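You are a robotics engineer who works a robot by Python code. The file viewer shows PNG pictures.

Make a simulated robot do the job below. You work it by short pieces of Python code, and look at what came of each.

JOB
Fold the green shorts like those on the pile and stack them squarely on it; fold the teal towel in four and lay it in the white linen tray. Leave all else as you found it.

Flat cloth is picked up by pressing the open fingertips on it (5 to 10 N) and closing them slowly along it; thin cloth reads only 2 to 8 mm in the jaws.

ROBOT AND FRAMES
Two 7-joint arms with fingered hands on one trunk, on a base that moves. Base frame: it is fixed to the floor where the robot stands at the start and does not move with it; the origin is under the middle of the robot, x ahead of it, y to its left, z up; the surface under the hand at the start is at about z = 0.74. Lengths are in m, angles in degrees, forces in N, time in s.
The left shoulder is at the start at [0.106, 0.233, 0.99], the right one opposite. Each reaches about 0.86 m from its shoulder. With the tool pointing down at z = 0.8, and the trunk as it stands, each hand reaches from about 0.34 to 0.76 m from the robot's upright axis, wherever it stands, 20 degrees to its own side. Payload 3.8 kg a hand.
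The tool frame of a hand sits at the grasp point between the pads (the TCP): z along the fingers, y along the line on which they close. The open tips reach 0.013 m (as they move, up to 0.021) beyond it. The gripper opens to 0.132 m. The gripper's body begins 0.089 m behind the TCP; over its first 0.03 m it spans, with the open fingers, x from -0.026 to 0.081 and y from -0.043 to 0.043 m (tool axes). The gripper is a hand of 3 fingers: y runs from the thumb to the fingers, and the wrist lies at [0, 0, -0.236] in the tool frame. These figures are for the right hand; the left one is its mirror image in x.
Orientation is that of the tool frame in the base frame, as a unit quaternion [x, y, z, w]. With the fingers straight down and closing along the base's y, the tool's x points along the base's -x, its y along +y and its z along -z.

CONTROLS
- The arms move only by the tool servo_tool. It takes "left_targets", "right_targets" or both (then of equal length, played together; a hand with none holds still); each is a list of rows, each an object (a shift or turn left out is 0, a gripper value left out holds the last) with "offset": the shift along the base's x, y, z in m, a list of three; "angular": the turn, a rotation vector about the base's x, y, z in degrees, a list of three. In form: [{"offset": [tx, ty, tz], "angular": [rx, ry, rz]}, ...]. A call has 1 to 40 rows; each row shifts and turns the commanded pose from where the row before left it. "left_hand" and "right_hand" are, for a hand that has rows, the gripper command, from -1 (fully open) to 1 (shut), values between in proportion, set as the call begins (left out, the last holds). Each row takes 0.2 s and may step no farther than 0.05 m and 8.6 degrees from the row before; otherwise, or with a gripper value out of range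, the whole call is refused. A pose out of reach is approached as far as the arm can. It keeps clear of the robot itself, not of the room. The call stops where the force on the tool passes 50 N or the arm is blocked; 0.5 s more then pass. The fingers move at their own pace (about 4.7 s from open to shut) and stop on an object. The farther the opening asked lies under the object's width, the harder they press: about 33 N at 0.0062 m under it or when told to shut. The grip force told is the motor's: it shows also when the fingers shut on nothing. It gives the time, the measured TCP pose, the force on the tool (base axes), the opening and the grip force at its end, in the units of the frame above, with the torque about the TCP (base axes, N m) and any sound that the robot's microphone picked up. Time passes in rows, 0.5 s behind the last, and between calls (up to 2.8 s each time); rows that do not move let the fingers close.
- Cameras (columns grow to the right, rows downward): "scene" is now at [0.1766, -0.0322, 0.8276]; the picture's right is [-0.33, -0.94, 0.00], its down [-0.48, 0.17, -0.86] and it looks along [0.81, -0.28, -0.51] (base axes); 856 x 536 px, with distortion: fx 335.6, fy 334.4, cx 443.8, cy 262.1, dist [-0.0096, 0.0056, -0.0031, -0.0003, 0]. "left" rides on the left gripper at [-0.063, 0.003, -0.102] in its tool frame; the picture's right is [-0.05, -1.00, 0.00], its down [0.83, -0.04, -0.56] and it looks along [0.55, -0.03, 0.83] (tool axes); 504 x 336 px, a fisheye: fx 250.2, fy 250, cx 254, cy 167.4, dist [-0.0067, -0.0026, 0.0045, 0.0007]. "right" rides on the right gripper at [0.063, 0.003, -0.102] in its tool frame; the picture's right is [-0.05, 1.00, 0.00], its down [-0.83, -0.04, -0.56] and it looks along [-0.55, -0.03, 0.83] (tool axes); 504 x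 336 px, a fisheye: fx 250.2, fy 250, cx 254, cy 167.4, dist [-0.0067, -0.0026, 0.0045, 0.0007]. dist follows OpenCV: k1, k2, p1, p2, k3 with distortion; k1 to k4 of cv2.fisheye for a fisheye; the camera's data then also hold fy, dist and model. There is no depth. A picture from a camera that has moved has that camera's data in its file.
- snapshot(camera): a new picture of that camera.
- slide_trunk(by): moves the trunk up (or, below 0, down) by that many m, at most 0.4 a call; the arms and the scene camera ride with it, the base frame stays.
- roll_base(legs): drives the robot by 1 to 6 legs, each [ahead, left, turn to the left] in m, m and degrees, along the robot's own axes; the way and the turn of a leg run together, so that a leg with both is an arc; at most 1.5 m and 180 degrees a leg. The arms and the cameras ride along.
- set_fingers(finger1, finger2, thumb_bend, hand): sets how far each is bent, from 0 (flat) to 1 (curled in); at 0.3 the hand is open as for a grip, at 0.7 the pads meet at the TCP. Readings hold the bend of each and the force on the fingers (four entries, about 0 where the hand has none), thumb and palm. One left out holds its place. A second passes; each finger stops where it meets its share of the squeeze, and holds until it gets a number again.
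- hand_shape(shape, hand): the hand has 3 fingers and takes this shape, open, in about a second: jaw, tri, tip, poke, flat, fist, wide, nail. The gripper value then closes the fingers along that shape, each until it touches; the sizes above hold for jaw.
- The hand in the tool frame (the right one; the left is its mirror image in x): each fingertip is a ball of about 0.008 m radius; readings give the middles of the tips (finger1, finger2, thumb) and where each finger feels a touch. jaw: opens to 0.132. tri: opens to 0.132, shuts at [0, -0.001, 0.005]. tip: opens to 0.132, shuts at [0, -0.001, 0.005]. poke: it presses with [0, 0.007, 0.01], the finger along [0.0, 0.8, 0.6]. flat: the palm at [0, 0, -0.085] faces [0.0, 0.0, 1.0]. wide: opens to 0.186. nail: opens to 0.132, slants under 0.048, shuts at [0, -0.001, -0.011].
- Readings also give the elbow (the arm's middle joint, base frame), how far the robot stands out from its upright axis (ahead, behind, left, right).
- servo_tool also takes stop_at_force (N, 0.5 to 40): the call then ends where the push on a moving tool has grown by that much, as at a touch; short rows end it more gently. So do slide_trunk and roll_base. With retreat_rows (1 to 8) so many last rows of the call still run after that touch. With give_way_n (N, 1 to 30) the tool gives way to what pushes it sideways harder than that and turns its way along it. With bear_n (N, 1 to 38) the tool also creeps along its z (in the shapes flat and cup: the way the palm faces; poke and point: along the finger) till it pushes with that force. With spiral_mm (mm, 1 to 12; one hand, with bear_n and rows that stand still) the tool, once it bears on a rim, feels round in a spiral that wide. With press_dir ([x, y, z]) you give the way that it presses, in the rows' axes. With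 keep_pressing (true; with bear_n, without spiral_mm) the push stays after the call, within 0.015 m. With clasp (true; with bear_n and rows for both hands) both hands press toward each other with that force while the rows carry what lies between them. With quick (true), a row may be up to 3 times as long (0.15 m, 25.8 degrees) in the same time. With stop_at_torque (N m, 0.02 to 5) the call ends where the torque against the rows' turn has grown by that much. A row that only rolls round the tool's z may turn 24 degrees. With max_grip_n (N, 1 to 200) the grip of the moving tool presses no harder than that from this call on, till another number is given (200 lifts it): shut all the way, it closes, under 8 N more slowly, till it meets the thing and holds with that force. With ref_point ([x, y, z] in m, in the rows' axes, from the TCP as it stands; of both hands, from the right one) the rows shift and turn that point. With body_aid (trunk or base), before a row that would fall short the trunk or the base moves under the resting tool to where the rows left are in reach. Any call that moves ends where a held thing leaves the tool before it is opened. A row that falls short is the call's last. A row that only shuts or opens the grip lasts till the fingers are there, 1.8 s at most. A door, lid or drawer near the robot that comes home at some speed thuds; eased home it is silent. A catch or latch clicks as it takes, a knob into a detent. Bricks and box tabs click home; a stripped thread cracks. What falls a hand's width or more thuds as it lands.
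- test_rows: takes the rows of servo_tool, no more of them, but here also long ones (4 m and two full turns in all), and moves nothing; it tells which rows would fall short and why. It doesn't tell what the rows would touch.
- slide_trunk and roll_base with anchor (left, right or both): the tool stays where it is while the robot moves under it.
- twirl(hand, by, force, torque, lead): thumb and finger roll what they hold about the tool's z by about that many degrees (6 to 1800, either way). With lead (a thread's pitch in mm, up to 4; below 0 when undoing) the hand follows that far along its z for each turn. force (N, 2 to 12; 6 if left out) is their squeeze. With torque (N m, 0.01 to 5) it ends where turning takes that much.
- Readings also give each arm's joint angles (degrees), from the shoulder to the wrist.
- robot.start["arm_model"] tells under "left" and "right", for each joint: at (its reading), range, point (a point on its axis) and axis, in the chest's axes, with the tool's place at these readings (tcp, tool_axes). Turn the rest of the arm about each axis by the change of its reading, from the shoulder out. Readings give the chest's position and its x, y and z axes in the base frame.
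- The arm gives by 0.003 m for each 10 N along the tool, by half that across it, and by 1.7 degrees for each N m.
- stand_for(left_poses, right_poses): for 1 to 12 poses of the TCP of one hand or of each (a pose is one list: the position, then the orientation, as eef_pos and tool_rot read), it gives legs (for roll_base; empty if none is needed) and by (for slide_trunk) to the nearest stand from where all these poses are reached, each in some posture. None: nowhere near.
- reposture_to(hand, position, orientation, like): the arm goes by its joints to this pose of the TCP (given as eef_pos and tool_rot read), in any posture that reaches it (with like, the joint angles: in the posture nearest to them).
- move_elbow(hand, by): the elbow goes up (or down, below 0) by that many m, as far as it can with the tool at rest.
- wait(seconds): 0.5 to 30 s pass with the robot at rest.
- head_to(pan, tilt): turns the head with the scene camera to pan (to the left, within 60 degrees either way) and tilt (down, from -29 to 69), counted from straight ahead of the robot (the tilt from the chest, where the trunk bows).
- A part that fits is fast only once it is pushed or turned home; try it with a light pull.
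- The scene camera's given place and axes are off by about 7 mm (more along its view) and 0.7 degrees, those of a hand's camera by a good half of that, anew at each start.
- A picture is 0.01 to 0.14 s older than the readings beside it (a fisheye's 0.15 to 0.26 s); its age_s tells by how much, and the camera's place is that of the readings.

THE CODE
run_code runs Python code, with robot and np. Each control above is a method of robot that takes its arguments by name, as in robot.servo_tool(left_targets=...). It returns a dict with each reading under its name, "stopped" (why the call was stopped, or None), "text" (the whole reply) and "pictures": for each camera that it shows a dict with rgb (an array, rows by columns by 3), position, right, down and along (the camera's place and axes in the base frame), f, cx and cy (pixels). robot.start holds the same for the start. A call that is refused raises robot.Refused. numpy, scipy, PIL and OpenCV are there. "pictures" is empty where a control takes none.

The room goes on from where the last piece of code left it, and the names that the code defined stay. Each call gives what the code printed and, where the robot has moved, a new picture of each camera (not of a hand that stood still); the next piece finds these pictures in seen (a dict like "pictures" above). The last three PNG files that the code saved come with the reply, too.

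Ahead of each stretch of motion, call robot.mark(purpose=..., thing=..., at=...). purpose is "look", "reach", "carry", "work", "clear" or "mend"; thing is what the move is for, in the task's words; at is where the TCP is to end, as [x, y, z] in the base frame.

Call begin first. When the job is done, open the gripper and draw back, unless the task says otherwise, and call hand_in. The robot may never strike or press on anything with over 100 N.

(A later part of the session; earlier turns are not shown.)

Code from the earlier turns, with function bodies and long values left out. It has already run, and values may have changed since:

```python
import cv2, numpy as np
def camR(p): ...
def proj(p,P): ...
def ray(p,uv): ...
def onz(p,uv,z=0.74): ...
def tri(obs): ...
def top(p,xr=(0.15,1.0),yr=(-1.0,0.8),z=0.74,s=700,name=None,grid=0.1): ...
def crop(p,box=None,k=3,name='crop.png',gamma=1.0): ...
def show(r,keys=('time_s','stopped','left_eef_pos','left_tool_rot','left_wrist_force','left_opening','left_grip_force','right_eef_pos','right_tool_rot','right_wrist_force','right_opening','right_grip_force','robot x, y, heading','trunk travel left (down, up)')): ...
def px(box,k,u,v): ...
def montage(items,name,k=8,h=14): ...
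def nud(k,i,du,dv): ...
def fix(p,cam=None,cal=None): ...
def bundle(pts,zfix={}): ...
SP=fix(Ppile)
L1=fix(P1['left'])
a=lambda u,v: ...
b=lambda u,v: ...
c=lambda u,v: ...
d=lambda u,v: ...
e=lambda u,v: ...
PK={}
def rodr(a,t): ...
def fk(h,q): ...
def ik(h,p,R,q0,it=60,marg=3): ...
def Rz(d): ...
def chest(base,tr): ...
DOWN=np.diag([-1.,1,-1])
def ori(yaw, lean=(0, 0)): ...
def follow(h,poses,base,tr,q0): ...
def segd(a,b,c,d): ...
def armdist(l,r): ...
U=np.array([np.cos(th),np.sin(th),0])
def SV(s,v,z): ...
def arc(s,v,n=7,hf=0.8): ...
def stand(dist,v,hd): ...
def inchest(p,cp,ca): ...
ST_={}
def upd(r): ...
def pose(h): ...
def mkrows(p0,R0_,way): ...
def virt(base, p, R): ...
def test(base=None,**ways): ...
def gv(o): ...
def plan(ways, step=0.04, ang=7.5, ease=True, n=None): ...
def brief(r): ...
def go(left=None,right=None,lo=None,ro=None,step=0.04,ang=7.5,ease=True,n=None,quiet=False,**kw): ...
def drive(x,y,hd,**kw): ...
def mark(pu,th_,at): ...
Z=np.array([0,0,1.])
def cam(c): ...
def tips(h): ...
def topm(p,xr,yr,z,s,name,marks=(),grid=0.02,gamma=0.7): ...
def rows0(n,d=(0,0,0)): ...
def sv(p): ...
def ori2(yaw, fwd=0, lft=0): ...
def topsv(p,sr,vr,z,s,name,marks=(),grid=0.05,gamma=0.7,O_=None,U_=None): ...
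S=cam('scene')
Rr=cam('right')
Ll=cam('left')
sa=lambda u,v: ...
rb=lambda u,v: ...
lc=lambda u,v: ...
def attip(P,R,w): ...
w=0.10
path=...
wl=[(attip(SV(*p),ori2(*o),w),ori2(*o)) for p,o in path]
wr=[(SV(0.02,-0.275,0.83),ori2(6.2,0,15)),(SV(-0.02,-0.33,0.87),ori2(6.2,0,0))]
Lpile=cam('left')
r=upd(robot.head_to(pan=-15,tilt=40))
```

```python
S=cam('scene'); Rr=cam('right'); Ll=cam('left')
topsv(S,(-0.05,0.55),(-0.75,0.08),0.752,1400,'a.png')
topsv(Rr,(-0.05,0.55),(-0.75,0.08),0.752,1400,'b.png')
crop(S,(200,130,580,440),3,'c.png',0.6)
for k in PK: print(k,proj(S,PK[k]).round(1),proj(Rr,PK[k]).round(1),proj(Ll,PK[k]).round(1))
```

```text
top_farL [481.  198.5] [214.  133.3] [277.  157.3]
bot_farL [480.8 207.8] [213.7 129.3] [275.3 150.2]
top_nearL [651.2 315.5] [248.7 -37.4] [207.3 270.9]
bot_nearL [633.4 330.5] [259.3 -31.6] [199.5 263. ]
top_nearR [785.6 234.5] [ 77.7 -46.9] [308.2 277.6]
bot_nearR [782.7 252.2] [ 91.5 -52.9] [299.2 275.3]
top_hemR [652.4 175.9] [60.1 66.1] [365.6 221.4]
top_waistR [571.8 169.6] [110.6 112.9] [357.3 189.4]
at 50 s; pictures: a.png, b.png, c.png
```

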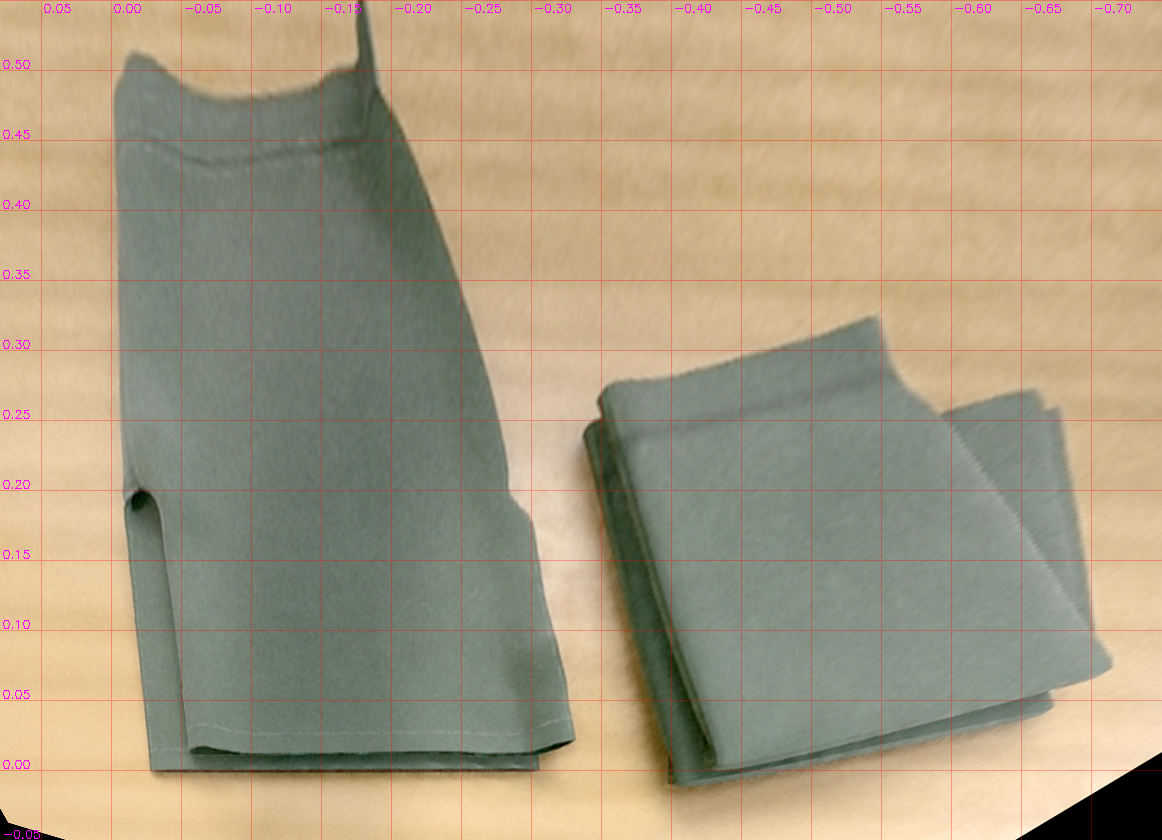

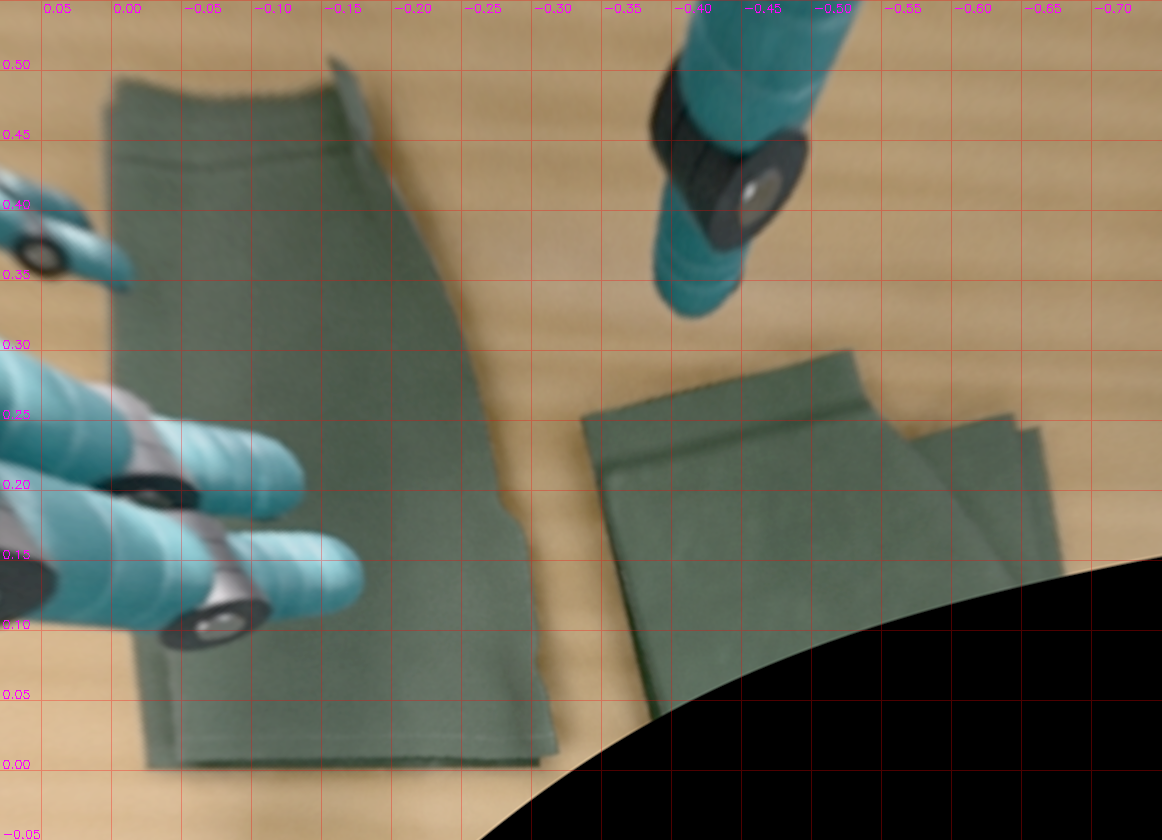

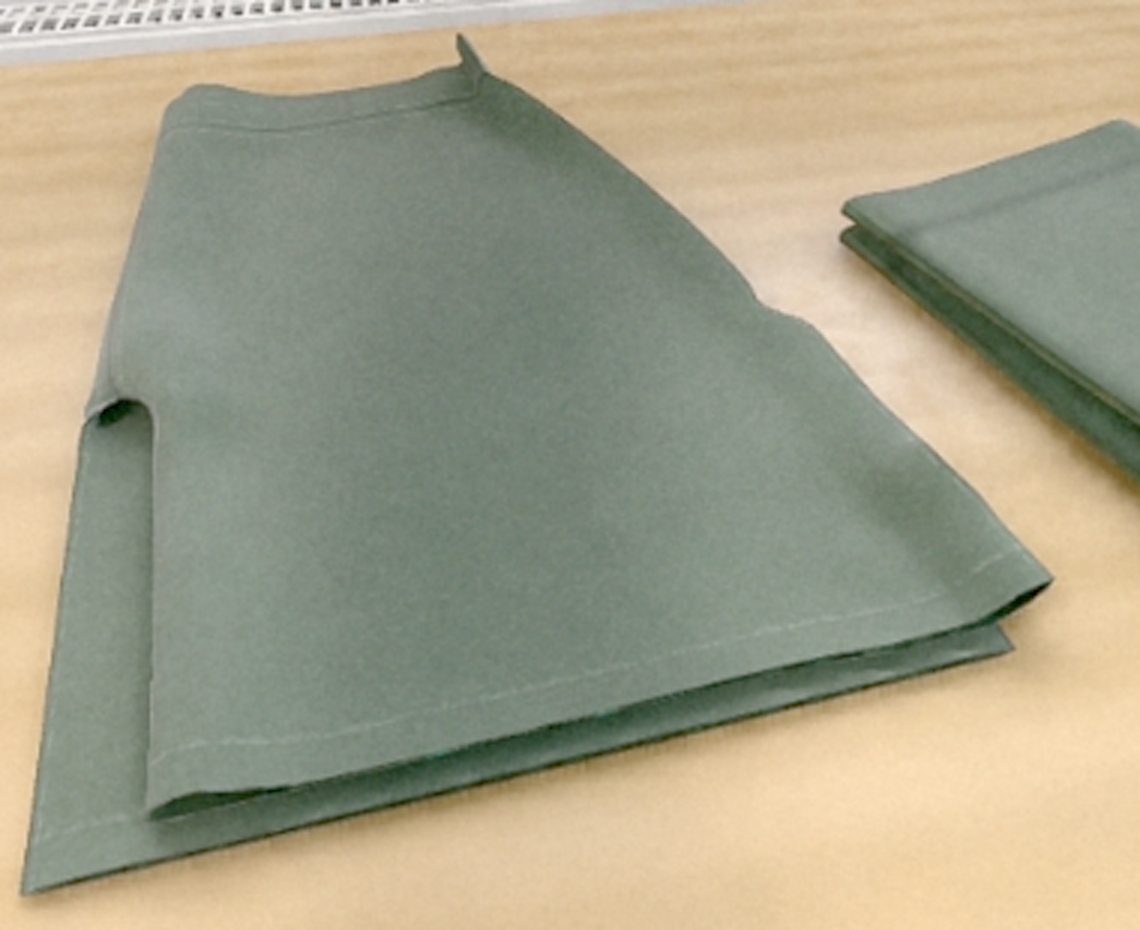

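```python
def oriF(head,lean,spin,side=0):
    # fingers lean forward along heading; spin = yaw of closing axis about the tool
    return Rz(head)@rodr([1,0,0],np.radians(side))@rodr([0,-1,0],np.radians(lean))@Rz(spin)@DOWN
ph=20.6; PU=np.array([np.cos(np.radians(ph)),np.sin(np.radians(ph)),0]); PV=np.cross(Z,PU)
PO=np.array([0.4145,-0.650,0])
for k in PK: print(k,round((PK[k]-PO)@PU,3),round((PK[k]-PO)@PV,3))
def PP_(s,v,z): return PO+s*PU+v*PV+z*Z
bA=ST_['robot x, y, heading']; bp=PP_(-0.44,-0.145,0); bP=(bp[0],bp[1],ph); print(bP,sv(bp))
for h,v,spins in (('left',-0.055,(90,-90)),('right',-0.238,(90,-90))):
    for sp in spins:
        q0=ST_[h+'_joint angles']
        seq=[(SV(0.215,v,0.85),oriF(6.2,0,32 if h=='right' else 42)),(SV(0.215,v,0.8),oriF(6.2,0,sp/2)),(SV(0.215,v,0.76),oriF(6.2,0,sp)),(SV(0.215,v,0.9),oriF(6.2,10,sp)),(SV(0.215,v,1.07),oriF(6.2,25,sp))]
        o=follow(h,seq,bA,0.18,q0)
        seq2=[(PP_(0.27,v,1.05),oriF(ph,25,sp)),(PP_(0.15,v,0.92),oriF(ph,40,sp)),(PP_(0.03,v,0.8),oriF(ph,50,sp)),(PP_(-0.03,v,0.85),oriF(ph,50,sp))]
        o+=follow(h,seq2,bP,0.18,o[-1][0])
        print(h,sp)
        for x in o[2:]: print('   ',x[0].round(),round(x[1]*1000),round(x[2]))
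```

```text
top_farL 0.264 0.006
bot_farL 0.266 0.003
top_nearL -0.001 -0.006
bot_nearL 0.001 0.009
top_nearR -0.003 -0.278
bot_nearR -0.014 -0.263
top_hemR 0.196 -0.304
top_waistR 0.265 -0.18
(np.float64(0.05365084329353348), np.float64(-0.9405389579802199), 20.6) [-0.399  -0.6607  0.    ]
left 90
    [ 81.  27. -80.  55. -96.  73.  46.] 0 0
    [ 92.  41. -78.  81. -98.  78.  61.] 0 0
    [105.  50. -74.  94. -99.  84.  69.] 0 0
    [106.  28. -75.  42. -98.  76.  37.] 0 0
    [  93.   47.  -87.  102. -133.   68.   88.] 0 0
    [ 100.   31. -125.  118. -161.   77.  141.] 0 0
    [ 103.   33. -122.  133. -157.   89.  143.] 0 0
left -90
    [  83.   27.  -83.   55.  -94.   72. -134.] 0 0
    [  93.   41.  -81.   81.  -96.   76. -119.] 0 0
    [ 107.   51.  -77.   94.  -98.   82. -111.] 0 0
    [ 107.   28.  -78.   42.  -96.   75. -143.] 0 0
    [  95.   47.  -90.  102. -132.   66.  -90.] 0 0
    [ 100.   31. -125.  118. -161.   77.  -39.] 0 0
    [ 104.   32. -123.  133. -157.   89.  -36.] 0 0
right 90
    [ 80.  25. -77.  53. -99.  75.  44.] 0 0
    [  89.   39.  -74.   80. -101.   80.   59.] 0 0
    [ 102.   49.  -69.   94. -102.   87.   67.] 0 0
    [ 104.   28.  -71.   42. -102.   77.   37.] 0 0
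    [  89.   47.  -82.  102. -134.   71.   86.] 0 0
    [ 101.   31. -127.  118. -161.   76.  142.] 0 0
    [ 104.   32. -123.  133. -157.   89.  144.] 0 0
right -90
    [  81.    8.    6.    5. -161.   77.  169.] 52 19
    [  97.    4.   -2.    5. -161.   88.  169.] 69 29
    [ 114.    8.   -2.    5. -161.   95.  169.] 98 31
    [ 106.   16.    6.    5. -161.   77.  169.] 44 18
    [  97.    2.  -10.    5. -161.   66.  169.] 133 36
    [  78.  -10.  -34.    5. -161.   45.  169.] 226 56
    [  88.  -11.  -22.    5. -161.   63.  169.] 261 57
at 50 s; pictures: none, as the robot has not moved
```

```python
top(L1,xr=(-2.2,0.8),yr=(-2.2,1.5),z=0.0,s=280,name='a.png',grid=0.5)
top(Lpile,xr=(-2.2,0.8),yr=(-2.2,1.5),z=0.0,s=280,name='b.png',grid=0.5)
top(SP,xr=(-1.2,1.8),yr=(-2.7,1.0),z=0.0,s=280,name='c.png',grid=0.5)
```

```text
at 50 s; pictures: a.png, b.png, c.png
```

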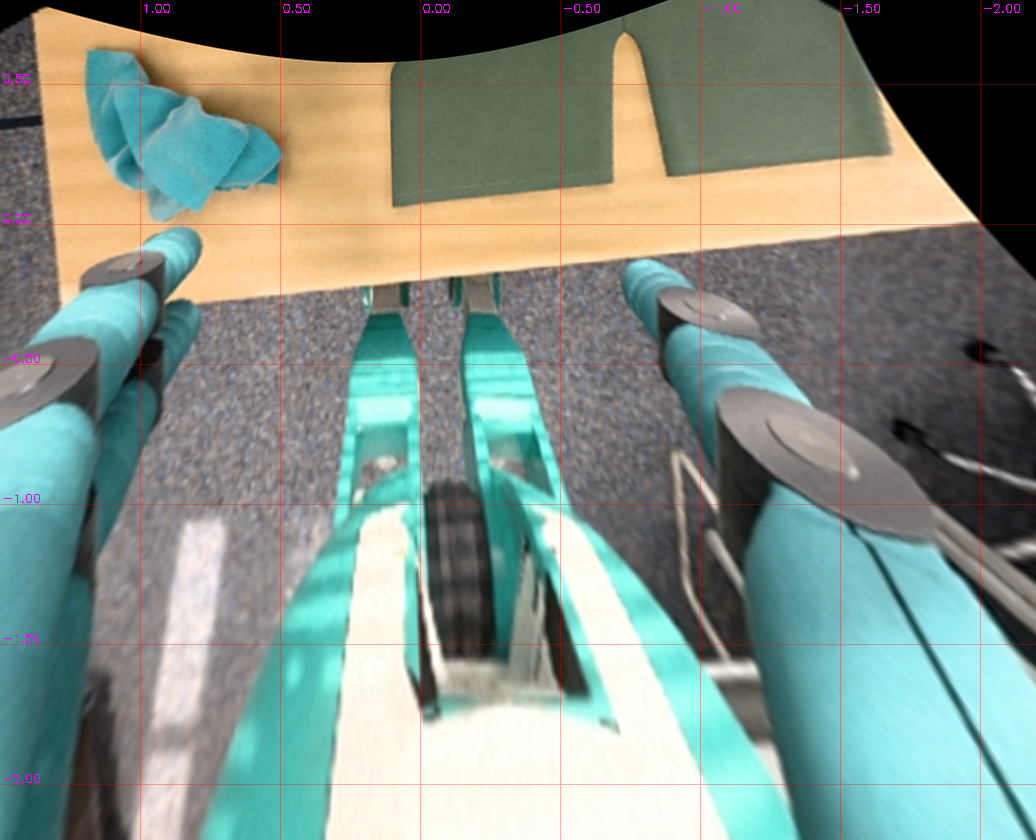

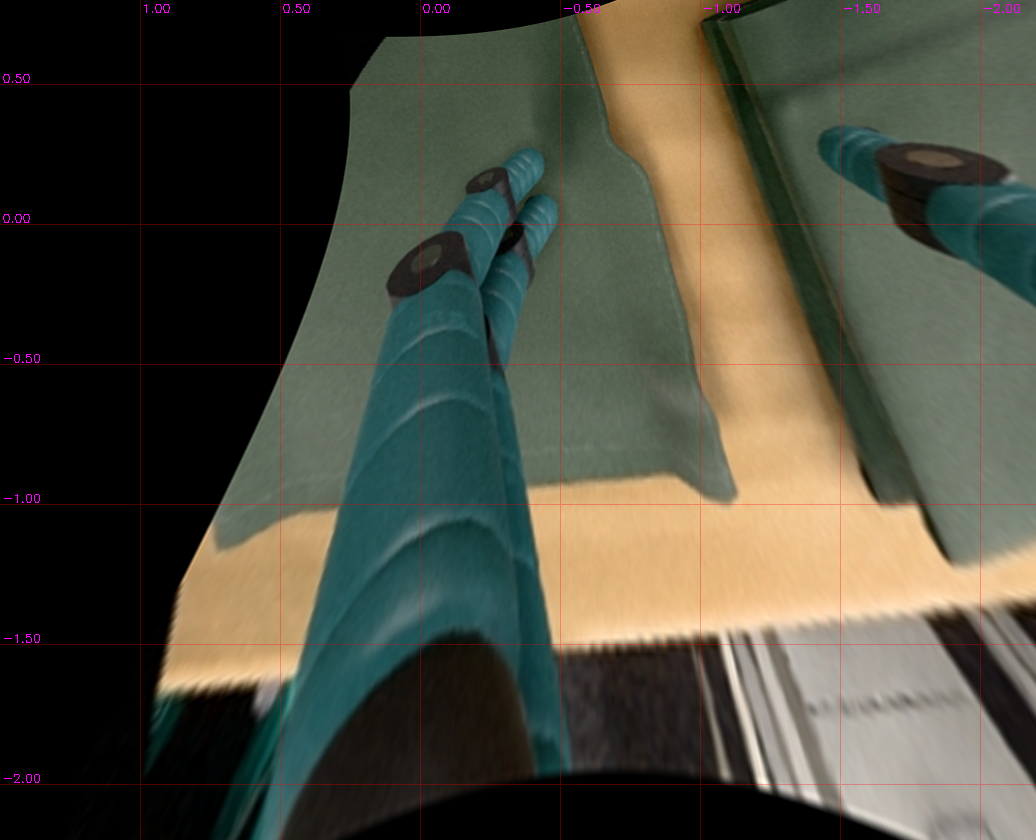

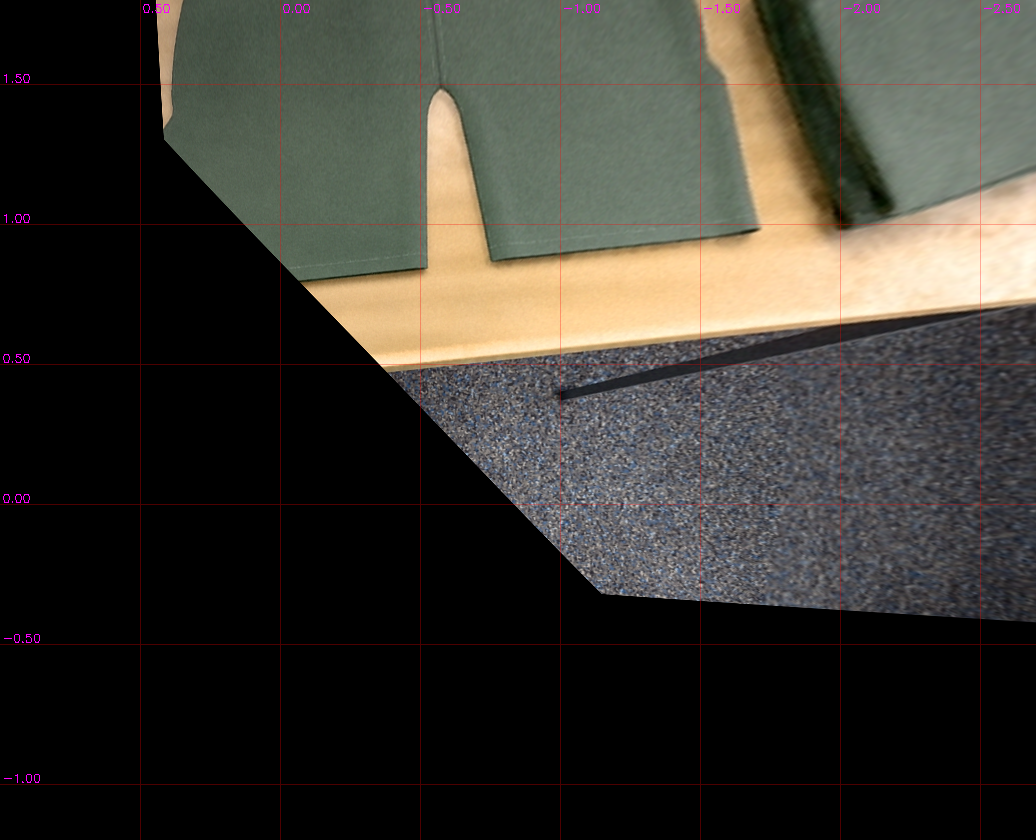

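```python
gL=SV(0.216,-0.052,0.755); gR=SV(0.218,-0.238,0.755); Rg=oriF(6.2,0,90)
wl=[(gL+0.07*Z,oriF(6.2,0,80)),(gL+0.018*Z,Rg)]; wr=[(gR+0.09*Z,oriF(6.2,0,80)),(gR+0.018*Z,Rg)]
print(test(left=wl+[(gL,Rg)],right=wr+[(gR,Rg)]))
mark("reach","green shorts",gL)
r=go(left=wl,right=wr,lo=0.06,ro=0.06)
topsv(cam('left'),(0.1,0.33),(-0.2,0.05),0.752,3000,'a.png',tips('left'))
topsv(cam('right'),(0.1,0.33),(-0.33,-0.1),0.752,3000,'b.png',tips('right'))
```

```text
every row is in reach
left fingertips at the last pose, as now bent (base frame): [[0.54, -0.263, 0.75], [0.543, -0.287, 0.749], [0.658, -0.262, 0.751]]
right fingertips at the last pose, as now bent (base frame): [[0.575, -0.47, 0.75], [0.572, -0.446, 0.75], [0.67, -0.448, 0.751]]
t 52.6 stopped None base [0.0474, -0.4208, 5.7]
  left [0.599, -0.2693, 0.7737] [0.745, -0.667, -0.001, 0.001] F [0.0, 0.0, 0.0] open 0.0589 grip 0.2 ff [0.0, 0.0, 0.0, 0.0, 0.1, 0.0] q [84.4, 31.2, -79.2, 62.3, -97.2, 74.7, 49.6]
  right [0.6214, -0.4535, 0.7732] [0.744, -0.668, 0.002, -0.002] F [0.2, -0.1, 0.0] open 0.0597 grip 0.0 ff [0.0, 0.0, 0.0, 0.0, 0.1, 0.1] q [82.0, 29.1, -73.6, 60.4, -102.1, 77.4, 47.6]
   ["left joints allow a turn about the tool's z of: [220.0, -120.0]", "right joints allow a turn about the tool's z of: [130.0, -220.0]"]
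at 53 s; pictures: scene, right, left, a.png, b.png
```

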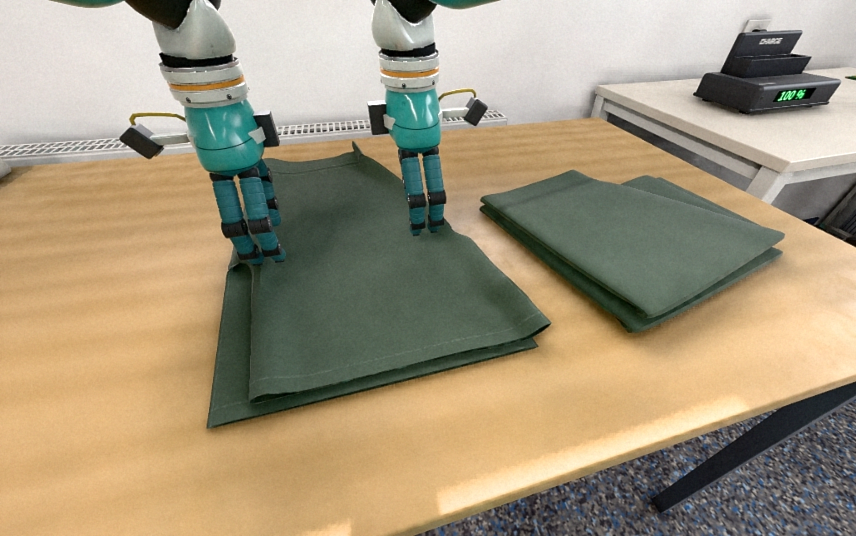

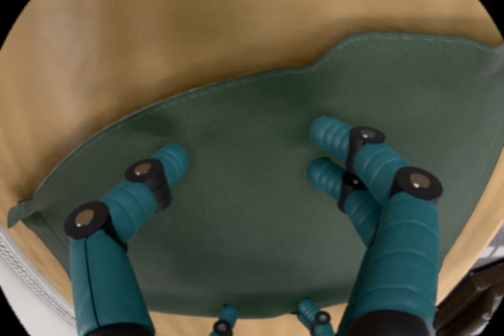

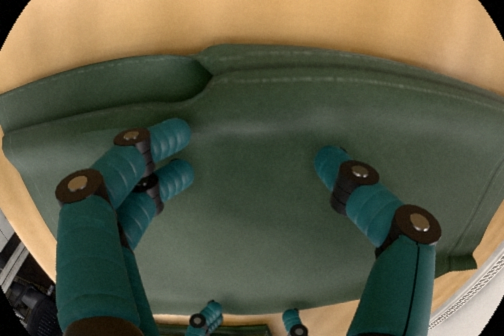

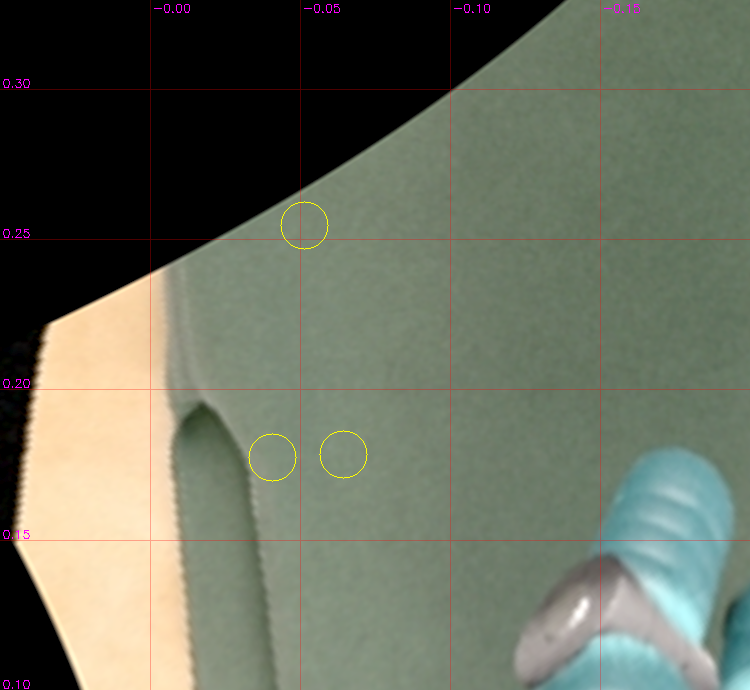

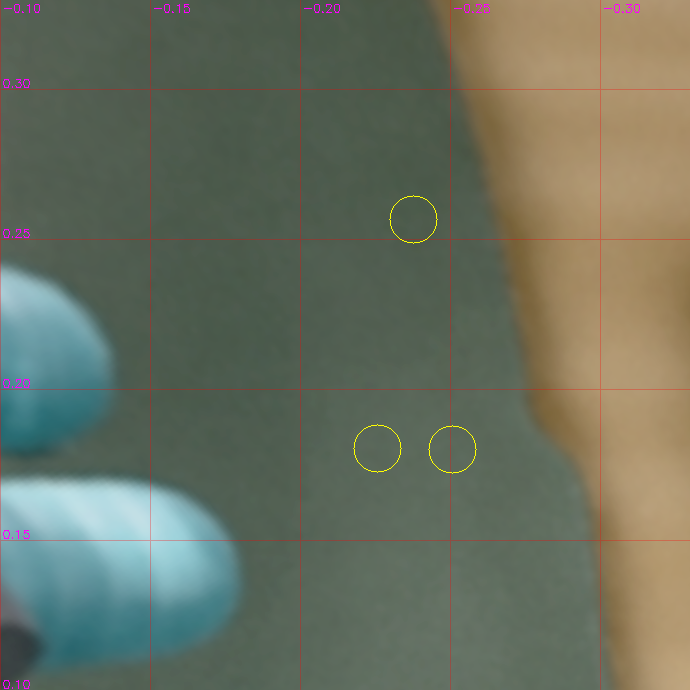

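```python
mark("work","green shorts",gL)
rw=rows0(3,(0,0,-0.004))+rows0(4)
r=upd(robot.servo_tool(left_targets=rw,right_targets=rw,bear_n=9)); brief(r)
rw=rows0(12)
r=upd(robot.servo_tool(left_targets=rw,right_targets=rw,left_hand=1,right_hand=1,bear_n=9)); brief(r)
```

```text
t 54.5 stopped None base [0.0474, -0.4208, 5.7]
  left [0.599, -0.2694, 0.7568] [0.744, -0.669, -0.002, 0.002] F [-0.5, 0.7, 7.3] open 0.0597 grip 0.0 ff [0.0, 0.0, 0.0, 0.0, 0.0, 0.0] q [83.2, 29.6, -79.6, 59.4, -97.6, 73.3, 48.2]
  right [0.6216, -0.4532, 0.7554] [0.744, -0.668, -0.002, 0.001] F [0.2, -1.0, 8.9] open 0.0597 grip 0.0 ff [0.1, 0.0, 0.0, 0.1, 0.0, 0.0] q [81.1, 27.2, -73.9, 56.7, -102.2, 76.1, 45.6]
   ["left joints allow a turn about the tool's z of: [220.0, -120.0]", "right joints allow a turn about the tool's z of: [130.0, -210.0]"]
t 60.6 stopped None base [0.0474, -0.4208, 5.7]
  left [0.5989, -0.2708, 0.7548] [0.744, -0.668, 0.0, 0.001] F [-1.8, -2.0, 9.2] open 0.0125 grip 33.1 ff [0.0, 0.1, 0.0, 0.0, 0.0, 0.1] q [83.0, 29.3, -79.7, 59.2, -97.7, 72.9, 48.1]
  right [0.6215, -0.4525, 0.7537] [0.744, -0.668, 0.001, -0.002] F [0.0, 0.2, 8.7] open 0.0125 grip 32.8 ff [0.0, 0.0, 0.1, 0.0, 0.0, 0.0] q [80.9, 27.1, -74.1, 56.9, -102.5, 75.6, 46.0]
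   ["left joints allow a turn about the tool's z of: [220.0, -120.0]", "right joints allow a turn about the tool's z of: [130.0, -210.0]"]
at 61 s; pictures: scene, right, left
```

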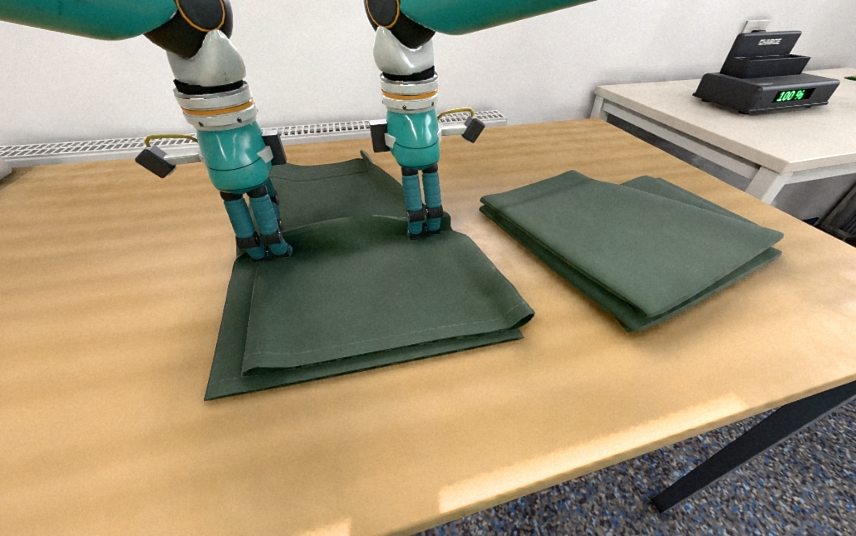

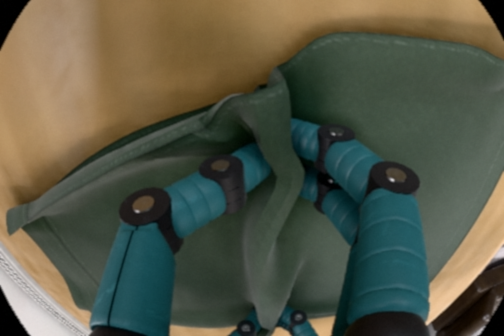

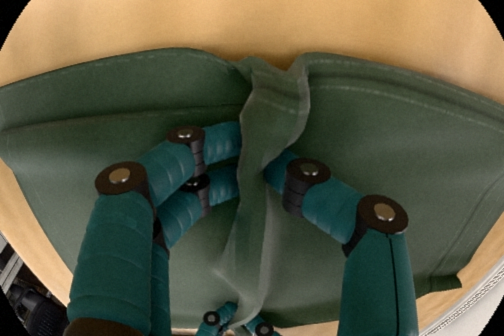

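```python
pl,pr=sv(pose('left')[0]),sv(pose('right')[0])
wl=[(SV(pl[0],pl[1],0.86),oriF(6.2,0,90)),(SV(pl[0]+0.01,pl[1],0.99),oriF(6.2,10,90)),(SV(pl[0]+0.09,pl[1],1.06),oriF(6.2,20,90))]
wr=[(SV(pl[0],pr[1],0.86),oriF(6.2,0,90)),(SV(pl[0]+0.01,pr[1],0.99),oriF(6.2,10,90)),(SV(pl[0]+0.09,pr[1],1.06),oriF(6.2,20,90))]
print(test(left=wl,right=wr))
mark("work","green shorts",wl[-1][0])
r=go(left=wl,right=wr,step=0.025)
```

```text
every row is in reach
left fingertips at the last pose, as now bent (base frame): [[0.679, -0.248, 1.049], [0.682, -0.272, 1.049], [0.698, -0.258, 1.057]]
right fingertips at the last pose, as now bent (base frame): [[0.691, -0.458, 1.044], [0.687, -0.434, 1.044], [0.705, -0.444, 1.054]]
t 64.1 stopped None base [0.0474, -0.4208, 5.7]
  left [0.6891, -0.2592, 1.0554] [0.734, -0.657, 0.114, -0.129] F [-0.1, -1.9, -1.7] open 0.0122 grip 33.2 ff [0.0, 0.0, 0.1, 0.0, 0.0, 0.0] q [106.7, 39.8, -71.5, 65.5, -98.4, 84.9, 49.6]
  right [0.7088, -0.4431, 1.055] [0.734, -0.657, 0.115, -0.128] F [0.1, 1.8, -0.9] open 0.011 grip 32.6 ff [0.0, 0.0, 0.0, 0.1, 0.1, 0.0] q [104.5, 37.6, -66.1, 64.3, -102.4, 87.3, 48.0]
   ["left joints allow a turn about the tool's z of: [220.0, -120.0]", "right joints allow a turn about the tool's z of: [130.0, -220.0]"]
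at 64 s; pictures: scene, right, left
```

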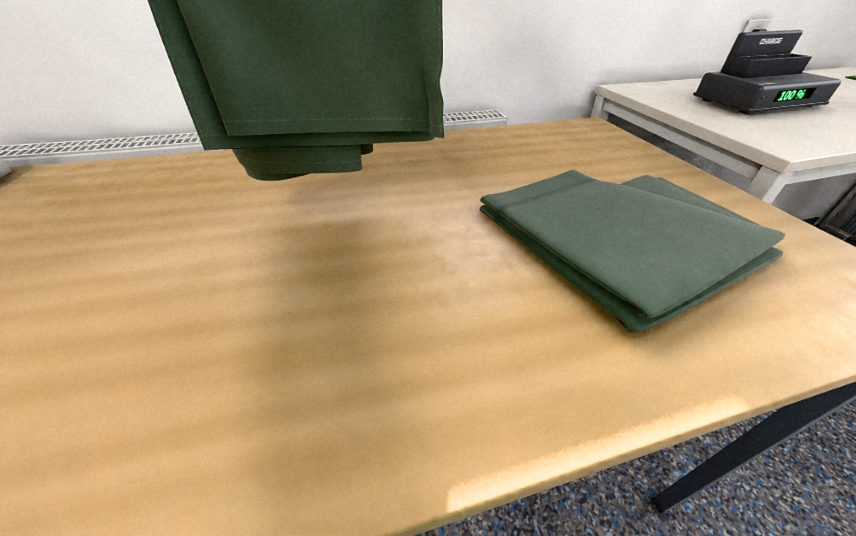

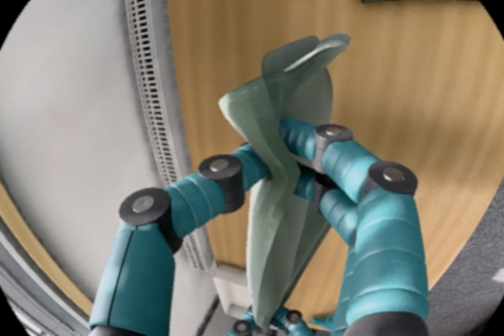

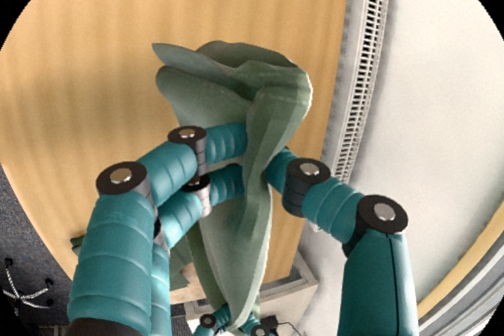

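```python
S=cam('scene')
def onplane(p,uv,P,n):
    v=ray(p,uv); t=((np.array(P)-p['position'])@n)/(v@n); return p['position']+v*t[:,None]
for uv in ((270,180),(360,170),(204,150),(444,137),(228,135)):
    print(uv,sv(onplane(S,uv,pose('left')[0],U)[0]))
low=sv(onplane(S,(270,180),pose('left')[0],U)[0])[2]
if low>0.795:
    bp=PP_(-0.435,-0.141,0)
    mark("carry","green shorts",PP_(0.22,-0.048,1.055))
    r=drive(bp[0],bp[1],ph)
    r=upd(robot.head_to(pan=0,tilt=36))
def psv(p): p=np.array(p); return np.array([(p-PO)@PU,(p-PO)@PV,p[2]])
print(psv(pose('left')[0]),psv(pose('right')[0]))
```

```text
(270, 180) [ 0.3063 -0.0589  0.8019]
(360, 170) [ 0.3063 -0.1778  0.8022]
(204, 150) [0.3063 0.0013 0.849 ]
(444, 137) [ 0.3063 -0.3008  0.8377]
(228, 135) [ 0.3063 -0.0308  0.8643]
t 69.3 stopped None base [0.0575, -0.9389, 20.8]
  left [0.6354, -0.6181, 1.0547] [0.813, -0.557, 0.096, -0.142] F [0.9, -1.9, -1.5] open 0.0122 grip 32.7 ff [0.0, 0.1, 0.1, 0.0, 0.0, 0.1] q [106.6, 39.9, -71.5, 65.8, -98.4, 84.8, 49.7]
  right [0.7015, -0.7912, 1.0542] [0.812, -0.557, 0.097, -0.142] F [-0.7, 1.8, -1.2] open 0.011 grip 33.2 ff [0.0, 0.0, 0.1, 0.0, 0.0, 0.0] q [104.3, 37.7, -66.1, 64.6, -102.5, 87.2, 48.2]
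[ 0.218  -0.0484  1.054 ] [ 0.219  -0.2334  1.0538]
at 70 s; pictures: scene, right, left
```

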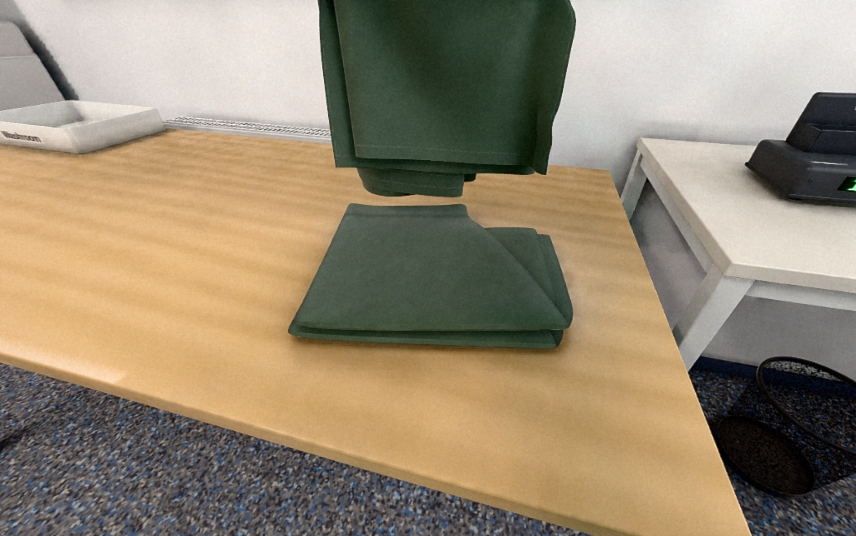

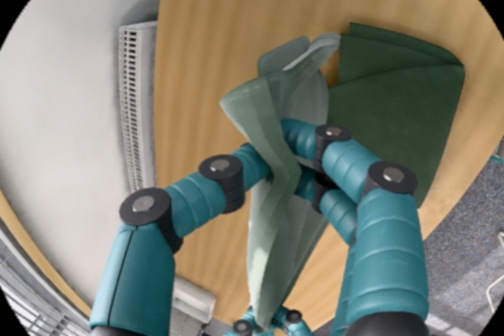

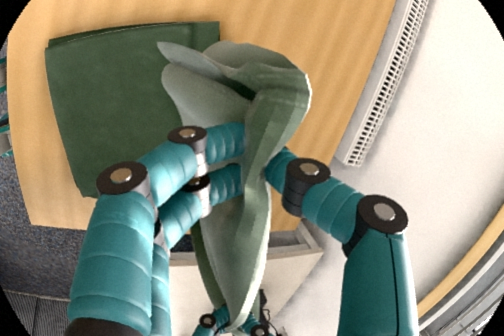

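```python
vl,vr=-0.049,-0.233
path=[(0.272,1.04,24),(0.258,1.018,26),(0.218,0.99,29),(0.175,0.96,32),(0.135,0.925,35)]
wl=[(PP_(s,vl,z),oriF(ph,l,90)) for s,z,l in path]; wr=[(PP_(s,vr,z),oriF(ph,l,90)) for s,z,l in path]
endp=[(0.07,0.86,41),(0.025,0.802,45)]
print(test(left=wl+[(PP_(s,vl,z),oriF(ph,l,90)) for s,z,l in endp],right=wr+[(PP_(s,vr,z),oriF(ph,l,90)) for s,z,l in endp]))
mark("carry","green shorts",PP_(0.025,vl,0.802))
r=go(left=wl,right=wr,step=0.018)
```

```text
every row is in reach
left fingertips at the last pose, as now bent (base frame): [[0.447, -0.677, 0.794], [0.455, -0.7, 0.794], [0.463, -0.684, 0.808]]
right fingertips at the last pose, as now bent (base frame): [[0.513, -0.875, 0.786], [0.504, -0.853, 0.786], [0.518, -0.86, 0.801]]
t 74.3 stopped None base [0.0576, -0.9391, 20.8]
  left [0.5578, -0.6487, 0.9253] [0.785, -0.542, 0.172, -0.247] F [0.1, -0.7, -1.0] open 0.0119 grip 33.0 ff [0.1, 0.0, 0.0, 0.0, 0.0, 0.0] q [91.6, 49.8, -79.3, 107.0, -128.7, 75.1, 84.6]
  right [0.6224, -0.8206, 0.9256] [0.784, -0.543, 0.17, -0.247] F [-0.3, 0.3, -0.3] open 0.0104 grip 33.0 ff [0.0, 0.0, 0.0, 0.0, 0.0, 0.1] q [88.1, 47.6, -74.2, 106.2, -130.5, 78.6, 82.2]
   ["left joints allow a turn about the tool's z of: [290.0, -130.0]", "right joints allow a turn about the tool's z of: [120.0, -290.0]"]
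at 74 s; pictures: scene, right, left
```

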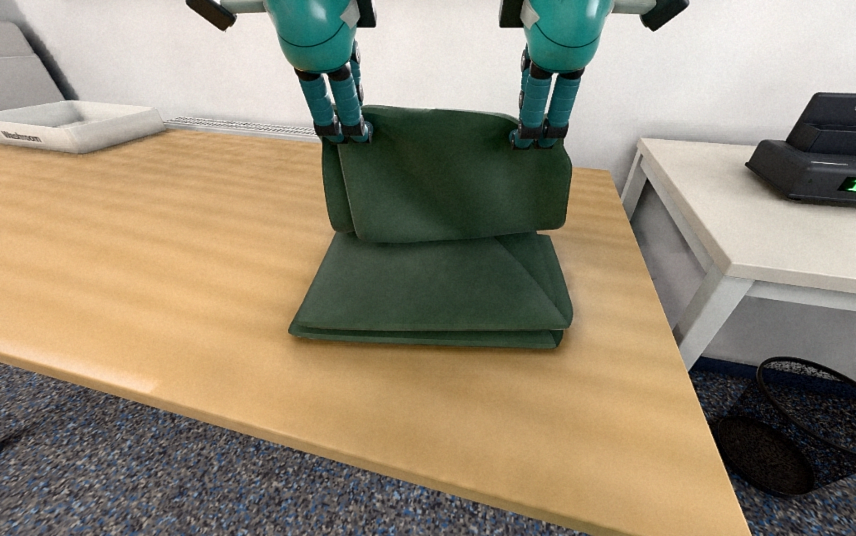

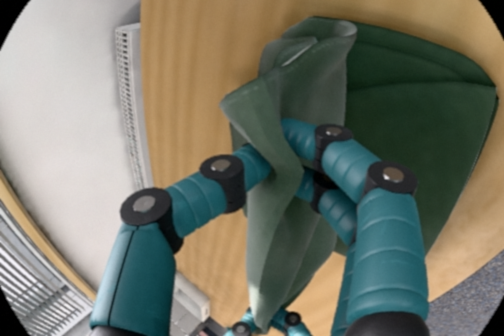

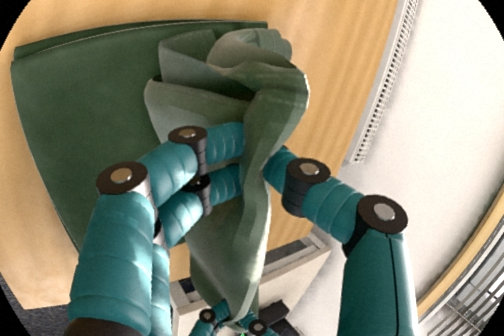

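```python
path=[(0.095,0.888,38),(0.055,0.842,42),(0.026,0.806,45)]
wl=[(PP_(s,vl,z),oriF(ph,l,90)) for s,z,l in path]; wr=[(PP_(s,vr,z),oriF(ph,l,90)) for s,z,l in path]
r=go(left=wl,right=wr,step=0.018)
topsv(cam('scene'),(-0.06,0.33),(-0.38,0.06),0.785,2000,'a.png',O_=PO,U_=PU)
crop(cam('left'),None,2,'b.png',0.7);crop(cam('right'),None,2,'c.png',0.7)
```

```text
t 77.0 stopped None base [0.0576, -0.9391, 20.8]
  left [0.4553, -0.6867, 0.8058] [0.758, -0.529, 0.215, -0.313] F [0.8, -1.4, -0.3] open 0.0119 grip 33.5 ff [0.1, 0.1, 0.1, 0.1, 0.1, 0.1] q [80.1, 44.5, -97.4, 123.1, -163.5, 84.4, 112.3]
  right [0.5206, -0.8596, 0.8059] [0.759, -0.527, 0.217, -0.314] F [-0.2, 0.6, 0.4] open 0.0101 grip 33.0 ff [0.0, 0.0, 0.0, 0.0, 0.1, 0.0] q [79.0, 43.1, -95.7, 122.4, -163.7, 85.5, 111.6]
   ["left joints allow a turn about the tool's z of: [340.0, -60.0]", "right joints allow a turn about the tool's z of: [60.0, -340.0]"]
at 77 s; pictures: scene, right, left, a.png, b.png, c.png
```

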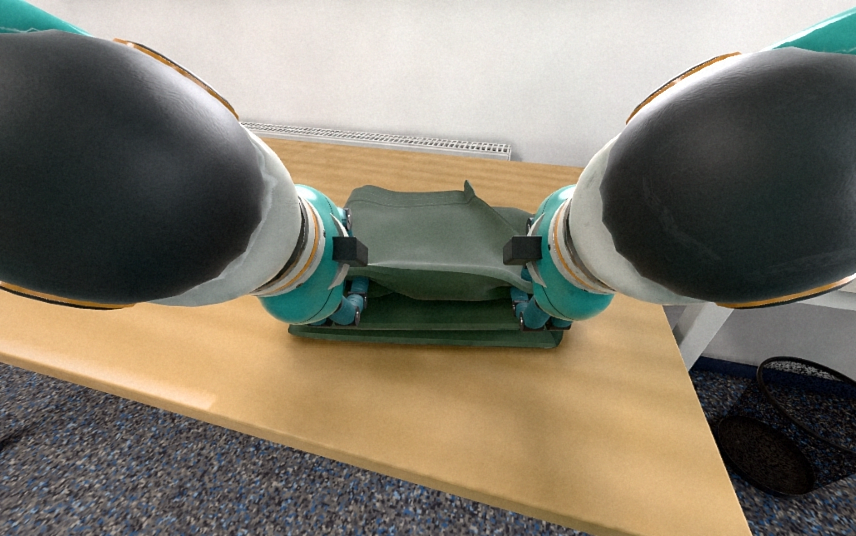

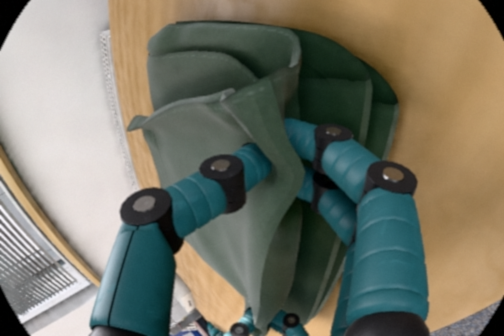

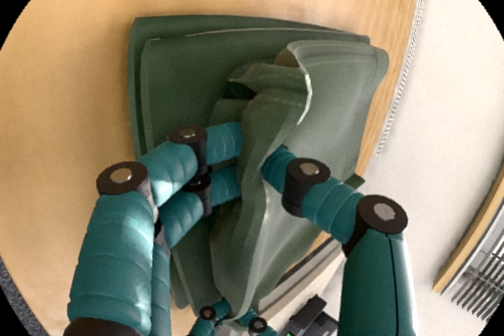

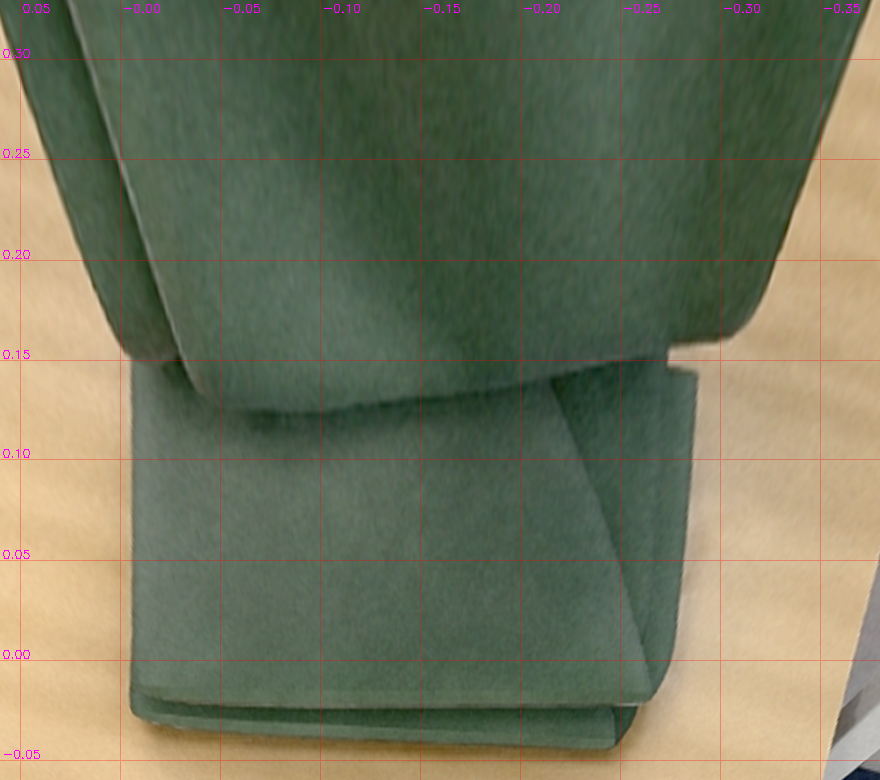

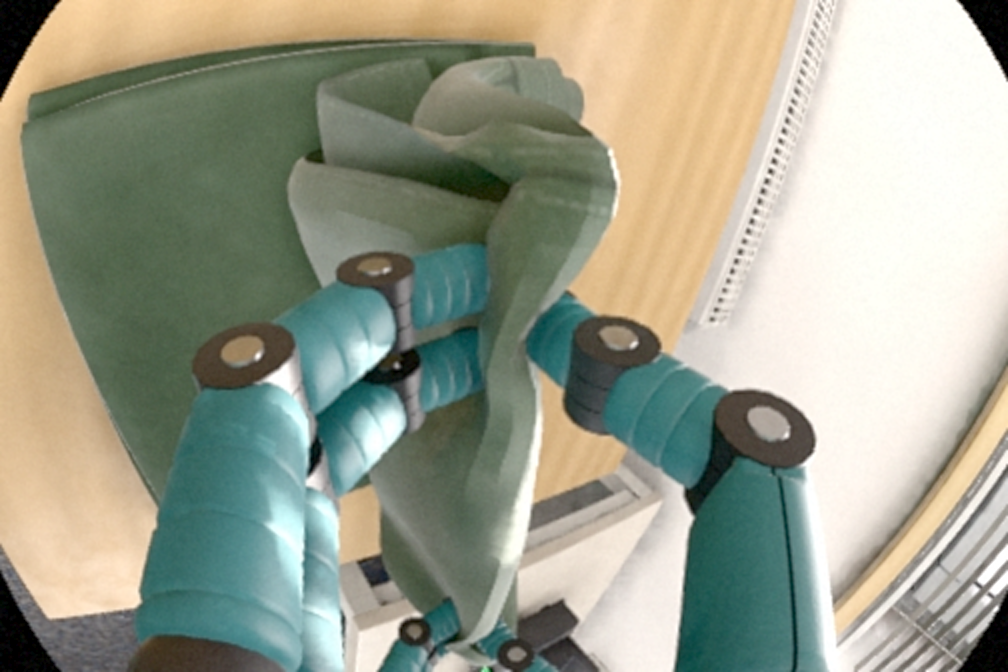

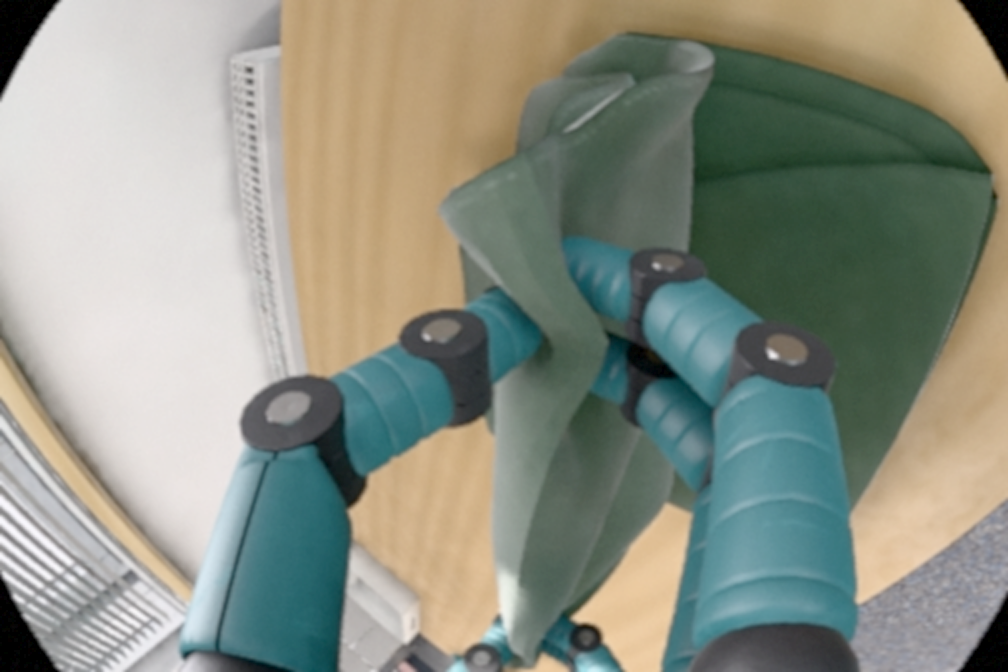

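```python
S=cam('scene'); Rr=cam('right'); Ll=cam('left')
crop(S,(280,160,590,360),4,'a.png',0.6)
crop(Ll,(120,0,400,220),4,'b.png',0.6);crop(Rr,(120,0,410,220),4,'c.png',0.6)
for k in PK: print(k,proj(S,PK[k]).round(1),proj(Rr,PK[k]).round(1),proj(Ll,PK[k]).round(1))
```

```text
top_farL [348.3 204.3] [179.9 214.6] [370.4  41.4]
bot_farL [352.  213.3] [186.9 208. ] [357.8  40.6]
top_nearL [300.3 322.3] [299.4 314.9] [148.7  67.5]
bot_nearL [290.1 331.1] [304.9 310. ] [138.6  34.6]
top_nearR [571.5 325.4] [344.3  54.8] [201.7 321.5]
bot_nearR [557. 344.] [374.8  85. ] [184.5 313.5]
top_hemR [546.2 231.9] [163.   19.6] [297.6 243.8]
top_waistR [461.6 203.5] [149.6 117.1] [344.2 168.5]
at 77 s; pictures: a.png, b.png, c.png
```

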